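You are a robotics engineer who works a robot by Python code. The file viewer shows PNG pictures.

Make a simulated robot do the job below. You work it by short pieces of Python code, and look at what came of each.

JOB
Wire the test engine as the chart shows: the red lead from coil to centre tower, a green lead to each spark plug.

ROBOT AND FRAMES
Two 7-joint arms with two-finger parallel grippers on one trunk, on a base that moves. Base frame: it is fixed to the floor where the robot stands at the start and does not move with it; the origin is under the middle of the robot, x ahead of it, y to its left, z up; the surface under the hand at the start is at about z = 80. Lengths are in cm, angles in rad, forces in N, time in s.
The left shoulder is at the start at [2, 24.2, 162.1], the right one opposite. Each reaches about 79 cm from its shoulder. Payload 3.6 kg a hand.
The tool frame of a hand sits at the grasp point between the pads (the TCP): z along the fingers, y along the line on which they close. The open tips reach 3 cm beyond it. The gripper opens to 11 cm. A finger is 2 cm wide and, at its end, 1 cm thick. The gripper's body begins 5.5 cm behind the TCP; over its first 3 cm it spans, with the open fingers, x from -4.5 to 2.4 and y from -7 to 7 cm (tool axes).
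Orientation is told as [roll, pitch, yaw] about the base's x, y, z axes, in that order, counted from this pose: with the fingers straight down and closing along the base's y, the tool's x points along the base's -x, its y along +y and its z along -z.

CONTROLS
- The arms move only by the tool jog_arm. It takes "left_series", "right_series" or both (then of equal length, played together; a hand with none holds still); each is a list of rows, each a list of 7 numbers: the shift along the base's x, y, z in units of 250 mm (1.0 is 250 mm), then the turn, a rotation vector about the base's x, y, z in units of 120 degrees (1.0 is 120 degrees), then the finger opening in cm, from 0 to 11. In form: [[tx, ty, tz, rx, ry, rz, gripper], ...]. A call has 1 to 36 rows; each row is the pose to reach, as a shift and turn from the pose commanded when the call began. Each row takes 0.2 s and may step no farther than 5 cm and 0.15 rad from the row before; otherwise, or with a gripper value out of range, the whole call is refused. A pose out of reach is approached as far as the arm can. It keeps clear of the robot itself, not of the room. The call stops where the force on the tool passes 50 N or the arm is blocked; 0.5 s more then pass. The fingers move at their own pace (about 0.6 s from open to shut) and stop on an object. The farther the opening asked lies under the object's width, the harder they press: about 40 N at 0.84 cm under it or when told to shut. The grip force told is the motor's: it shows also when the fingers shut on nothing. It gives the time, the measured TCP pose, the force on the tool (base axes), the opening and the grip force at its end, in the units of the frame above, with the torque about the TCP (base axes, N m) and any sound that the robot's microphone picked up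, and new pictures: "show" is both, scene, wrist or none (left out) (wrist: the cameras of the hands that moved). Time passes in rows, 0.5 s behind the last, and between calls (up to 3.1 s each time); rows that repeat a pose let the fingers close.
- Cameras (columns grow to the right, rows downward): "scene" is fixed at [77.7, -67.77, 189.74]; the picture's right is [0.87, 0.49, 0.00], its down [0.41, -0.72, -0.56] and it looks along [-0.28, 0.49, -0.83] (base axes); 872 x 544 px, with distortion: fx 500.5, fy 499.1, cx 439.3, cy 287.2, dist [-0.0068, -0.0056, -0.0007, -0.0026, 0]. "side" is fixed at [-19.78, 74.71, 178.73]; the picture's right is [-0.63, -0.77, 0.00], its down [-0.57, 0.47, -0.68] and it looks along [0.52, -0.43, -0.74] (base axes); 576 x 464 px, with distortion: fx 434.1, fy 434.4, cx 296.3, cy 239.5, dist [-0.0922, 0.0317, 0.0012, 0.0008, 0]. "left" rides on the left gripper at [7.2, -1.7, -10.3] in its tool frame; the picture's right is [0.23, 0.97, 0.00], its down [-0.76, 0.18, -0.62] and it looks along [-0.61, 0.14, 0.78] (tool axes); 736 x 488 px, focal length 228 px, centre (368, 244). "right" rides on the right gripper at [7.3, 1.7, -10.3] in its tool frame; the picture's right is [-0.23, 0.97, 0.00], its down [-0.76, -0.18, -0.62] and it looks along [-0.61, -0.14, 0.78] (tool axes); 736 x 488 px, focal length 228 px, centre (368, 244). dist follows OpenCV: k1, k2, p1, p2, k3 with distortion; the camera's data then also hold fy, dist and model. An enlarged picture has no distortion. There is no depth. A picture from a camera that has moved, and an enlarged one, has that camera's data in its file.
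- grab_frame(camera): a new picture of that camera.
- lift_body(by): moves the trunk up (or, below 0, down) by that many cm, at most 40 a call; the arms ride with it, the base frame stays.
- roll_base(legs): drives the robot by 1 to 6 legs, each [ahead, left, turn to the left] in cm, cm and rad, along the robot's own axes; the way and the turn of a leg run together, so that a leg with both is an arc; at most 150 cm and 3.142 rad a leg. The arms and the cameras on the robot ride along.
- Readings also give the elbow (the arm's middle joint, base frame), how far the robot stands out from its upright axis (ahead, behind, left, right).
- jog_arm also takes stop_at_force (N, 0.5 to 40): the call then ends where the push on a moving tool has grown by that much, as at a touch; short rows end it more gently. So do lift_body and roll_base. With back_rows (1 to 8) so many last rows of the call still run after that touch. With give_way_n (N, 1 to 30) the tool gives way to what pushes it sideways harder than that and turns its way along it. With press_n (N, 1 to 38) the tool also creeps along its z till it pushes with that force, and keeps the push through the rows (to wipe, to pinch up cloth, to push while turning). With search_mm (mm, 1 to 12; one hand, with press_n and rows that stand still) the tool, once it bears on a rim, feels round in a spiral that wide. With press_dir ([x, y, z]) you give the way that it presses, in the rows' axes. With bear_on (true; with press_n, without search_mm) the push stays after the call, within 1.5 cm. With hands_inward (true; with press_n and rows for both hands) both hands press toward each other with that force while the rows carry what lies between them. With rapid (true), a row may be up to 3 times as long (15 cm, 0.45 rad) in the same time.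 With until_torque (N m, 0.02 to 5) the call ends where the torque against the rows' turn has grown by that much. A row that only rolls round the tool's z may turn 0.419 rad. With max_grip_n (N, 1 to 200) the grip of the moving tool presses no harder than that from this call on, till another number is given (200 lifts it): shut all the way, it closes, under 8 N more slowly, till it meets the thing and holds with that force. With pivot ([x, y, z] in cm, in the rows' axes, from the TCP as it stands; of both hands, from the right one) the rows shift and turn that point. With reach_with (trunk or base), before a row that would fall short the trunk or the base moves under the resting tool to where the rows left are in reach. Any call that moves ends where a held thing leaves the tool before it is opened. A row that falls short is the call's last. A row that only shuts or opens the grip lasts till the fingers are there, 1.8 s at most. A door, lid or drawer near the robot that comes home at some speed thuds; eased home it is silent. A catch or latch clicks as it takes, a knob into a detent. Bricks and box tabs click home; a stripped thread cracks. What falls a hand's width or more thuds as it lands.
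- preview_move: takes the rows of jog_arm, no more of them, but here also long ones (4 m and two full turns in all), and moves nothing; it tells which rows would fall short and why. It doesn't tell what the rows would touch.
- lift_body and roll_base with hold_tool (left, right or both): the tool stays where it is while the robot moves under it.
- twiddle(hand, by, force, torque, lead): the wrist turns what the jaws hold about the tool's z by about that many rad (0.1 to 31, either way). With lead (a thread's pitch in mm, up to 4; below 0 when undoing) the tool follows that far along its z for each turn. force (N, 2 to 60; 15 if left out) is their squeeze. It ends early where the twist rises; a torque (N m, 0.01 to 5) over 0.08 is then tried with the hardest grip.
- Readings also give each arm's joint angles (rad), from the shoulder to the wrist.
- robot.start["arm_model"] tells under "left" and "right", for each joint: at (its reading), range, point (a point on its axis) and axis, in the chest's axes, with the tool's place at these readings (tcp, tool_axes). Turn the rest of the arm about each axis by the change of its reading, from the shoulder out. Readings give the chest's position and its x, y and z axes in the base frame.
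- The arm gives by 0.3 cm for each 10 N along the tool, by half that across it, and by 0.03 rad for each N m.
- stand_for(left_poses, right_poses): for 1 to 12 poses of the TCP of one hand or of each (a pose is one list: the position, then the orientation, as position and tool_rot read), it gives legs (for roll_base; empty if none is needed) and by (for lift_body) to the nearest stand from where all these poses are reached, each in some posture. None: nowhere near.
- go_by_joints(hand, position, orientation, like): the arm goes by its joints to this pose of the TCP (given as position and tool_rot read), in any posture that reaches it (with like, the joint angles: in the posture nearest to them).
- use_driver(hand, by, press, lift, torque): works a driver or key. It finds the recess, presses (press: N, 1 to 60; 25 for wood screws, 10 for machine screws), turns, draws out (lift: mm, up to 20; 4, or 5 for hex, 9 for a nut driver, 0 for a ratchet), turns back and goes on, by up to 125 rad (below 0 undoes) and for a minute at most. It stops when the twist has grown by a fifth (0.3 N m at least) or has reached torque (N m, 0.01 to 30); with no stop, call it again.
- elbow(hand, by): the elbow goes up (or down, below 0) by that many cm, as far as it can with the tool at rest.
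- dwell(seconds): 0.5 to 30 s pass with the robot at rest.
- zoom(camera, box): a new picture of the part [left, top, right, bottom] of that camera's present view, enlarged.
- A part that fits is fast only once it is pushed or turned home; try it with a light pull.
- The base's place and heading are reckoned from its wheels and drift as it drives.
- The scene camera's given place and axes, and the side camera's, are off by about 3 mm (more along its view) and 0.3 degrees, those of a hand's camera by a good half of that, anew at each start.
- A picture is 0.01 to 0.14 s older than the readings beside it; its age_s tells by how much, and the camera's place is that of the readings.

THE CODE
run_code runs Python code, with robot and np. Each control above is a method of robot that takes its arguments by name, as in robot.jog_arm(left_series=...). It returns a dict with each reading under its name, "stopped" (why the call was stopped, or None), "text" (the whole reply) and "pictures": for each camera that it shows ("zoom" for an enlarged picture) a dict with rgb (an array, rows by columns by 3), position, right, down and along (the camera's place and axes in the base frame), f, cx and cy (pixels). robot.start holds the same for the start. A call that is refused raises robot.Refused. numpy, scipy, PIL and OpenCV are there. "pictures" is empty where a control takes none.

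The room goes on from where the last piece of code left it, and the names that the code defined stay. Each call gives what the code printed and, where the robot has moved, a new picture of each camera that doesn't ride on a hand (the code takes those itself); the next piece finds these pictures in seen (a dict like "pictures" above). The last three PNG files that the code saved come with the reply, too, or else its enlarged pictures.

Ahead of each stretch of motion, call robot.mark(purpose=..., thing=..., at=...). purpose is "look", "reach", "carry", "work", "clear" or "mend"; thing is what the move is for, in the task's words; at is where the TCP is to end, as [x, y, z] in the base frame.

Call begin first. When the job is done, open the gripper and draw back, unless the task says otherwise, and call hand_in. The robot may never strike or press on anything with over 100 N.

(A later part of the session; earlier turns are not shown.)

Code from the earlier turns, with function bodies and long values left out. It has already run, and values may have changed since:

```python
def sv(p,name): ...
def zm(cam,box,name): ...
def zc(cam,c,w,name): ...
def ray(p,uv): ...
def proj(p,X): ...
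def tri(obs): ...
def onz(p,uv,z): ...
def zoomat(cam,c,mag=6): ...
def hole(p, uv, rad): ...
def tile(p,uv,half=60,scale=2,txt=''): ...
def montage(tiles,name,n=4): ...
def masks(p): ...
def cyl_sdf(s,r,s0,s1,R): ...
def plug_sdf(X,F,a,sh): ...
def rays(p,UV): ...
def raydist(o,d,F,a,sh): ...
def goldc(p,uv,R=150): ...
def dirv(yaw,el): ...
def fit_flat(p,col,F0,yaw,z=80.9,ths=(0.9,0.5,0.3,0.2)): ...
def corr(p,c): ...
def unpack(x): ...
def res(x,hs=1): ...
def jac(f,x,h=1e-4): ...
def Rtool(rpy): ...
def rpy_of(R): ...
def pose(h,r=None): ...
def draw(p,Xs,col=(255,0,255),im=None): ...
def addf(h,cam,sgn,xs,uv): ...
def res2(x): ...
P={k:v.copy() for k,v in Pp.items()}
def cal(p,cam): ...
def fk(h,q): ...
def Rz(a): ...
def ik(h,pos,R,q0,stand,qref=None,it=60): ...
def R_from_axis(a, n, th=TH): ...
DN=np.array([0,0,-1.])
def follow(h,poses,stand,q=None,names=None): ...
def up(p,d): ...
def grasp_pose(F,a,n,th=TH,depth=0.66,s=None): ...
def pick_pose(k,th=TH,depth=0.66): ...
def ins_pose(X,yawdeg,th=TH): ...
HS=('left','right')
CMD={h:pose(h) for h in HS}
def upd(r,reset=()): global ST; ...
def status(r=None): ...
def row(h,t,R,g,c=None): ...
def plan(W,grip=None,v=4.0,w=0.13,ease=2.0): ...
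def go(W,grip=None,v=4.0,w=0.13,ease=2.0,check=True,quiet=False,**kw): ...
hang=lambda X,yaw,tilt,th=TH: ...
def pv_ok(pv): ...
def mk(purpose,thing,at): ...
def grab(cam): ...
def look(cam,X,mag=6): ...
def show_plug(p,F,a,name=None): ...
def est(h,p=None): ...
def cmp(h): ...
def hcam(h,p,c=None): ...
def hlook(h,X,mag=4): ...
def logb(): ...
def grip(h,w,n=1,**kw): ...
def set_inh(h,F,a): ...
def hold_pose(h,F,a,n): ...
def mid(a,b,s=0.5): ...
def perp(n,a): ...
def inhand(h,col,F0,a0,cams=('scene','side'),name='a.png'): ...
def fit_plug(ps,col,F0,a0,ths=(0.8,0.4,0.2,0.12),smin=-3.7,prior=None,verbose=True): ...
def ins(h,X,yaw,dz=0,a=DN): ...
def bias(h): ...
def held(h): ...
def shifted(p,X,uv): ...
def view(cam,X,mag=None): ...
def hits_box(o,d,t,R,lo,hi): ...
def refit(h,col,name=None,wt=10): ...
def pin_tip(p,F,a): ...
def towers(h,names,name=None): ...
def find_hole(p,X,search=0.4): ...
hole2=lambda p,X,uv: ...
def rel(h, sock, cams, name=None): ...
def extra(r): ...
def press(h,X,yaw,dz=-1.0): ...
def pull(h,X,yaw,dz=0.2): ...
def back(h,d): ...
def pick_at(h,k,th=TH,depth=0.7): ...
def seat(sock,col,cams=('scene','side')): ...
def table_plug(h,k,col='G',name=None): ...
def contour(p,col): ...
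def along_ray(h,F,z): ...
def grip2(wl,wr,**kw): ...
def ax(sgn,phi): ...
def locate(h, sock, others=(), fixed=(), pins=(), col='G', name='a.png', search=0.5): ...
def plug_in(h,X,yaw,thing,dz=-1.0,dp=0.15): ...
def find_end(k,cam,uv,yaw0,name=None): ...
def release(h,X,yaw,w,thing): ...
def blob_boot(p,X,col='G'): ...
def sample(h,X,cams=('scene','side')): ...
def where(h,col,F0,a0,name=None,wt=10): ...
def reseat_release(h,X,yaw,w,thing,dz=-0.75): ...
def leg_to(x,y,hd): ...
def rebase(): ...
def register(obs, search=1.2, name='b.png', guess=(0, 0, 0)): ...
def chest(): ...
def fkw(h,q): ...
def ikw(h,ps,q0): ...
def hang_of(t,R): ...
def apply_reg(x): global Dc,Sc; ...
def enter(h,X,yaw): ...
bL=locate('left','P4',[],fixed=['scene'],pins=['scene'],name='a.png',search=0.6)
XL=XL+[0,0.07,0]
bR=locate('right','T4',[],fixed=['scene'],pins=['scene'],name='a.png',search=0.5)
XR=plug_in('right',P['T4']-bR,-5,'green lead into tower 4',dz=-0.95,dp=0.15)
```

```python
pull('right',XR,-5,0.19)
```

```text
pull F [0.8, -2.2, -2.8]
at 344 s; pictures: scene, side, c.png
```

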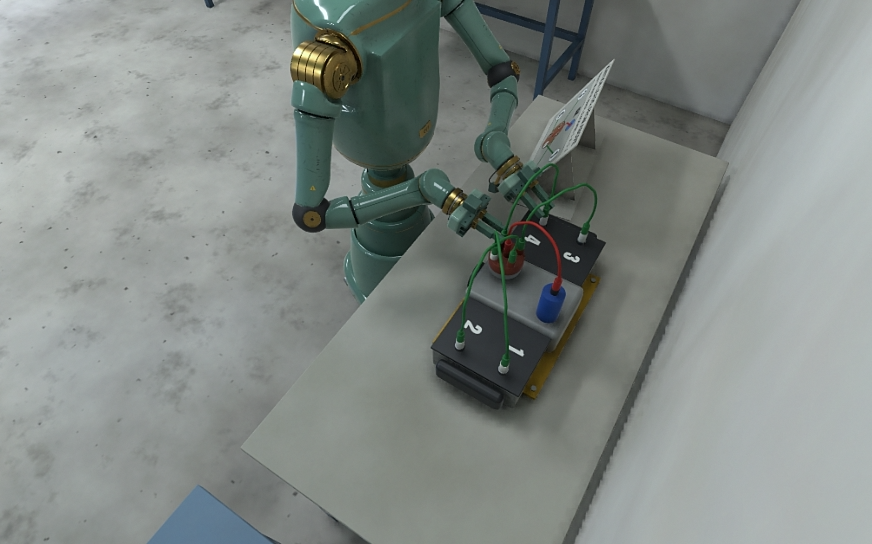

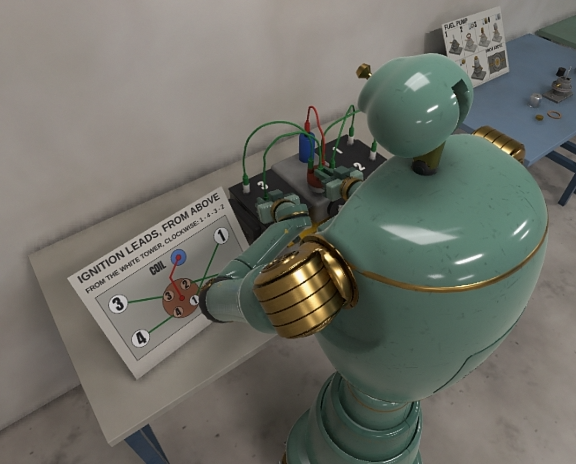

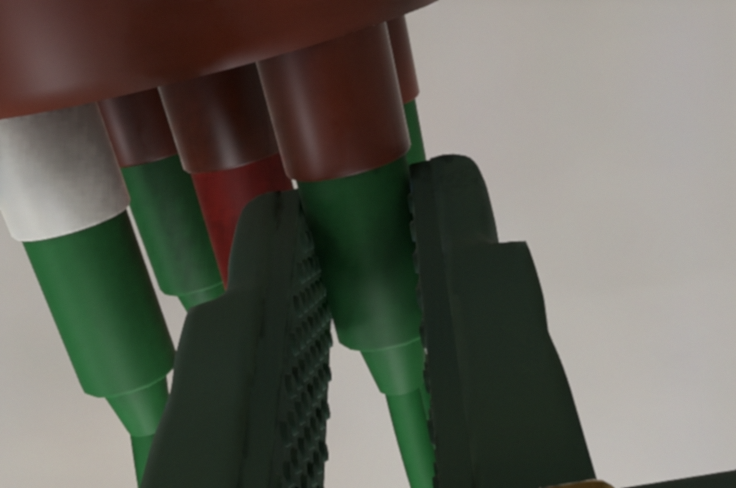

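```python
release('right',XR,-5,2.4,'green lead in tower 4')
WL=[back('left',5.5),(np.array([42.5,25,99.]),R_from_axis(DN,dirv(np.radians(-25),0),np.radians(38)))]
WR=[back('right',5),(np.array([41,0,99.]),R_from_axis(DN,dirv(np.radians(5),0),np.radians(60)))]
mk('clear','wired engine',WR[-1][0])
rows=plan({'left':WL,'right':WR},v=2.0,w=0.1,ease=3)
for k in rows:
    for i,rw in enumerate(rows[k]):
        if i>=6: rw[6]=8.0
pv=robot.preview_move(**rows);print(pv['text'],len(rows[k]));assert pv_ok(pv)
r=robot.jog_arm(**rows);upd(r);CMD['left']=WL[-1];CMD['right']=WR[-1];GR={h:8. for h in HS};status();extra(r)
```

```text
release None [0.0, 0.2, 0.3] 2.45
every row is in reach 12
t 347.5 stopped None
  left [42.34, 25.13, 99.07] [-0.001, -0.663, -0.434] F [0.1, 0.4, 0.3] w 8.05 0.1 q [ 0.64  0.2  -1.15  2.05  0.78 -1.96  1.46] elb [25.23, 56.46, 103.41] err [-0.16  0.13  0.07]
  right [41.13, -0.13, 99.24] [0.013, -1.046, 0.085] F [0.2, -0.3, -0.2] w 7.97 0.2 q [-0.22  1.13 -0.46  2.42 -0.   -1.04  1.57] elb [6.75, -23.79, 114.29] err [ 0.13 -0.13  0.24]
at 347 s; pictures: scene, side
```

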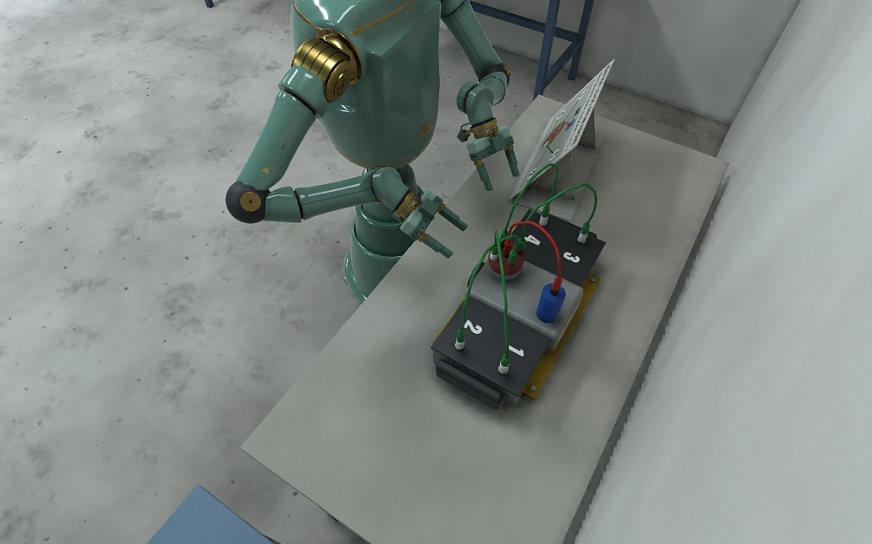

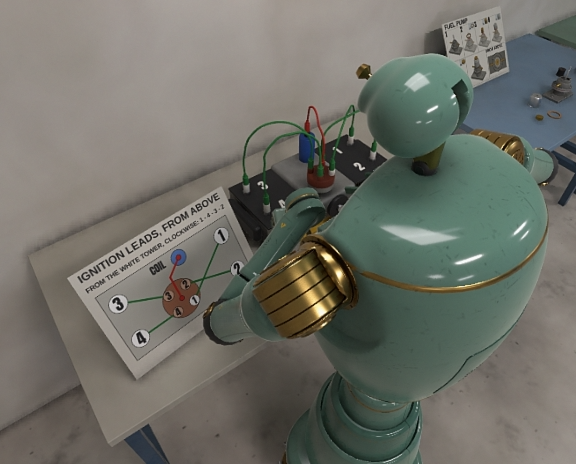

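```python
tl=[]
for k in('TC','CO','T1','P1','T2','P2','T3','P3','T4','P4'): tl+=seat(k,'R' if k in('TC','CO') else 'G')
montage([t.resize((210,280)) for t in tl],'a.png',8)
sv(look('scene',[60,1,100],2.6),'b.png');sv(look('side',[60,8,98],2.6),'c.png')
```

```text
TC gap [np.float64(0.06), np.float64(-0.28)]
CO gap [np.float64(-0.04), np.float64(-0.06)]
T1 gap [np.float64(-0.12), np.float64(-0.04)]
P1 gap [np.float64(0.02), np.float64(0.0)]
T2 gap [np.float64(-0.02), np.float64(-0.3)]
P2 gap [np.float64(-0.14), np.float64(-0.08)]
T3 gap [np.float64(-0.08), np.float64(-0.06)]
P3 gap [np.float64(-0.02), np.float64(0.0)]
T4 gap [np.float64(-0.12), np.float64(-0.1)]
P4 gap [np.float64(-0.1), np.float64(-0.06)]
at 347 s; pictures: a.png, b.png, c.png
```

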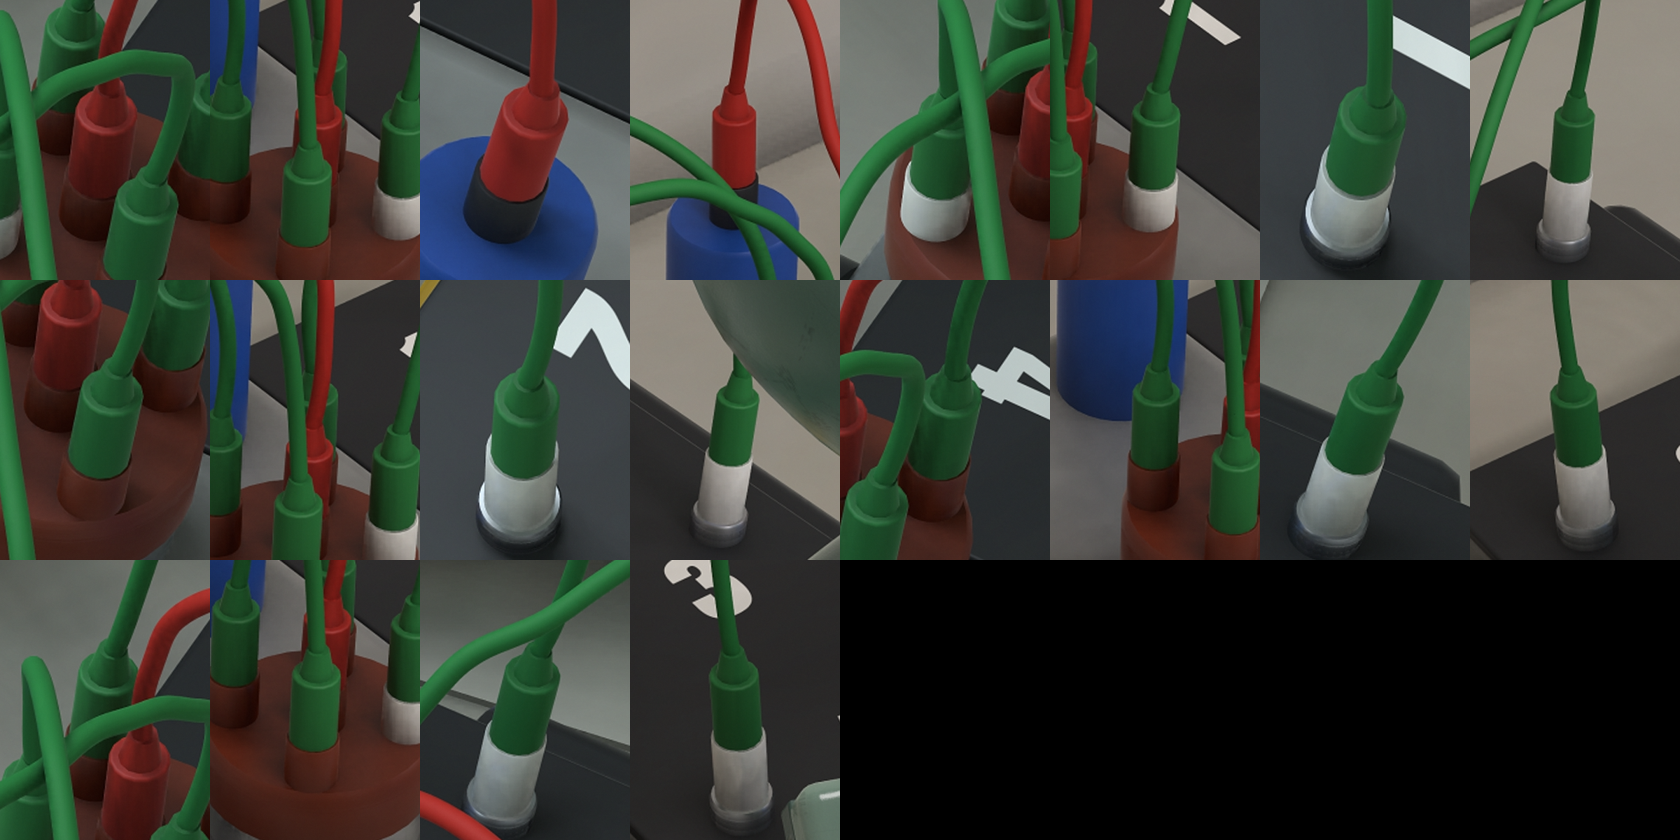

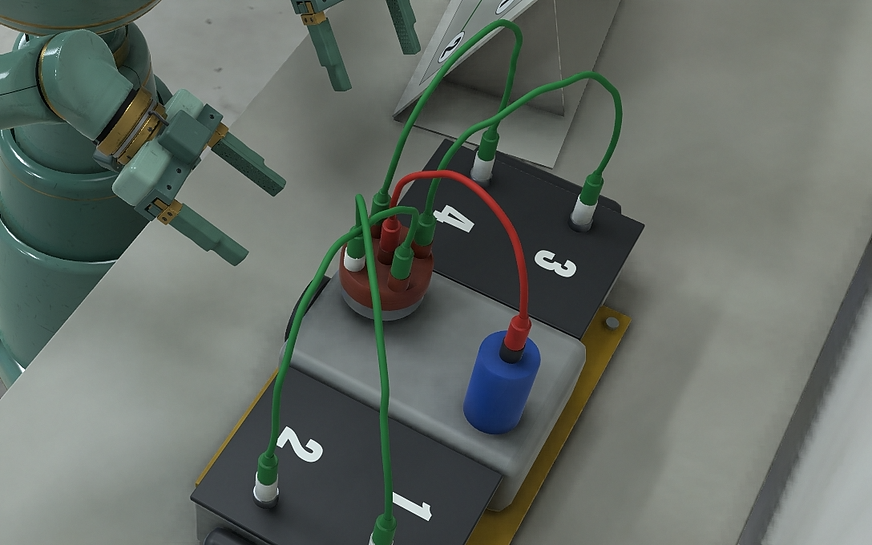

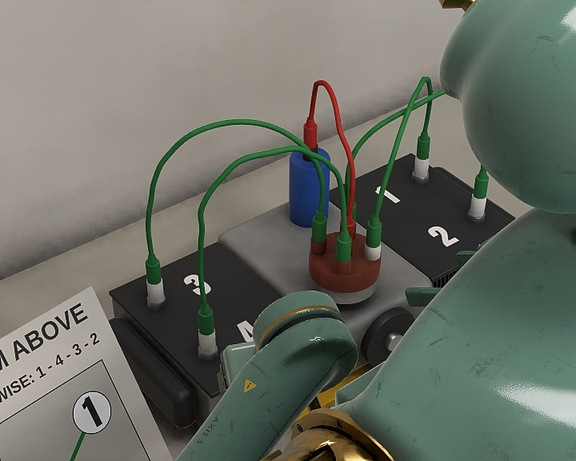

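```python
mk('clear','wired engine',CMD['right'][0]+[-10,0,0])
r=robot.roll_base(legs=[[-10,0,0]]);upd(r);rebase();status();extra(r)
sv(look('scene',[60,1,98],2.2),'a.png');sv(look('side',[60,2,98],2.6),'b.png')
```

```text
t 349.1 stopped None
  left [32.5, 25.25, 98.98] [-0.001, -0.665, -0.431] F [0.4, -0.9, 0.7] w 8.05 0.0 q [ 0.63  0.2  -1.15  2.06  0.78 -1.96  1.47] elb [15.12, 56.3, 103.35] err [-0.1   0.05 -0.13]
  right [31.12, 0.07, 99.14] [0.005, -1.043, 0.095] F [-1.1, -0.6, -1.1] w 7.97 0.0 q [-0.22  1.13 -0.46  2.42  0.01 -1.05  1.57] elb [-3.22, -23.86, 114.31] err [0.   0.05 0.07]
at 349 s; pictures: scene, side, a.png, b.png
```

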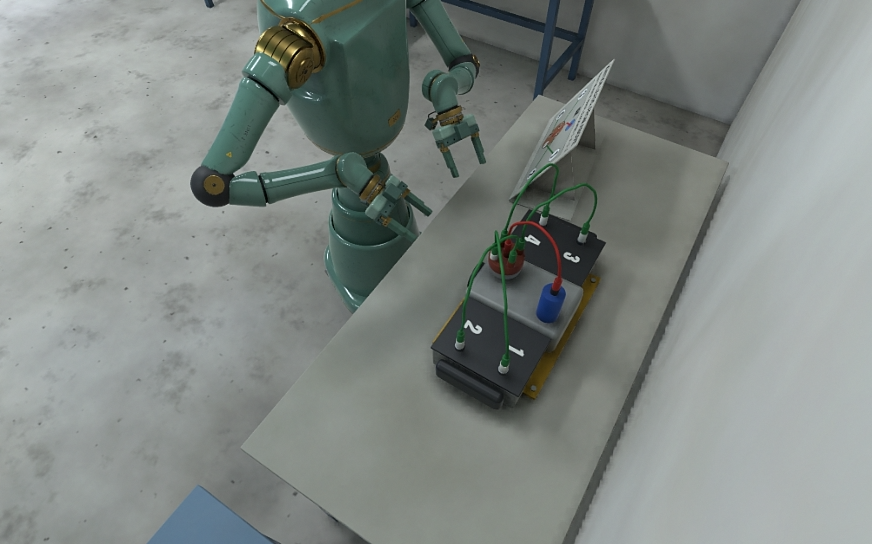

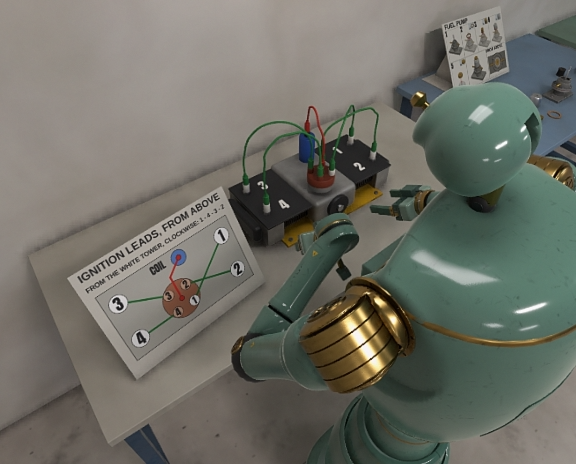

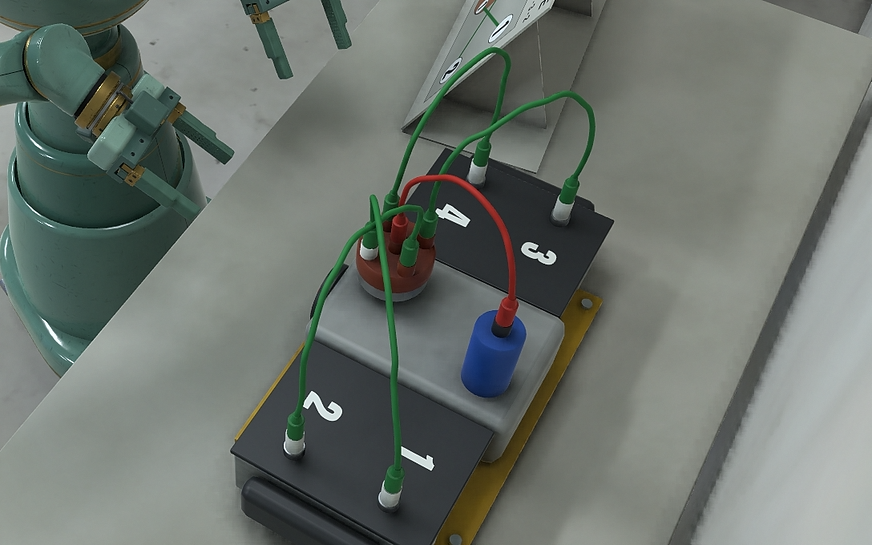

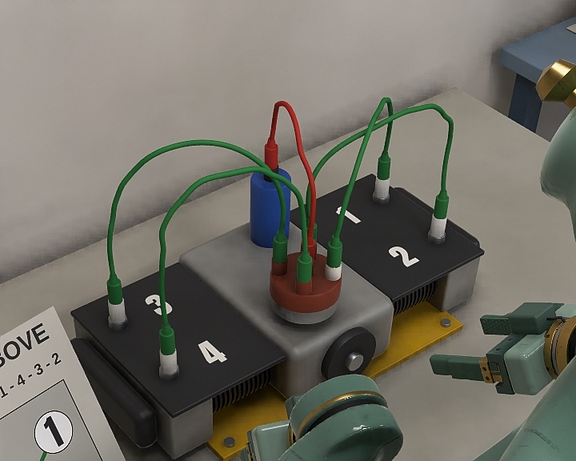

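Request:
hand_in()

```text
Handed in.
```

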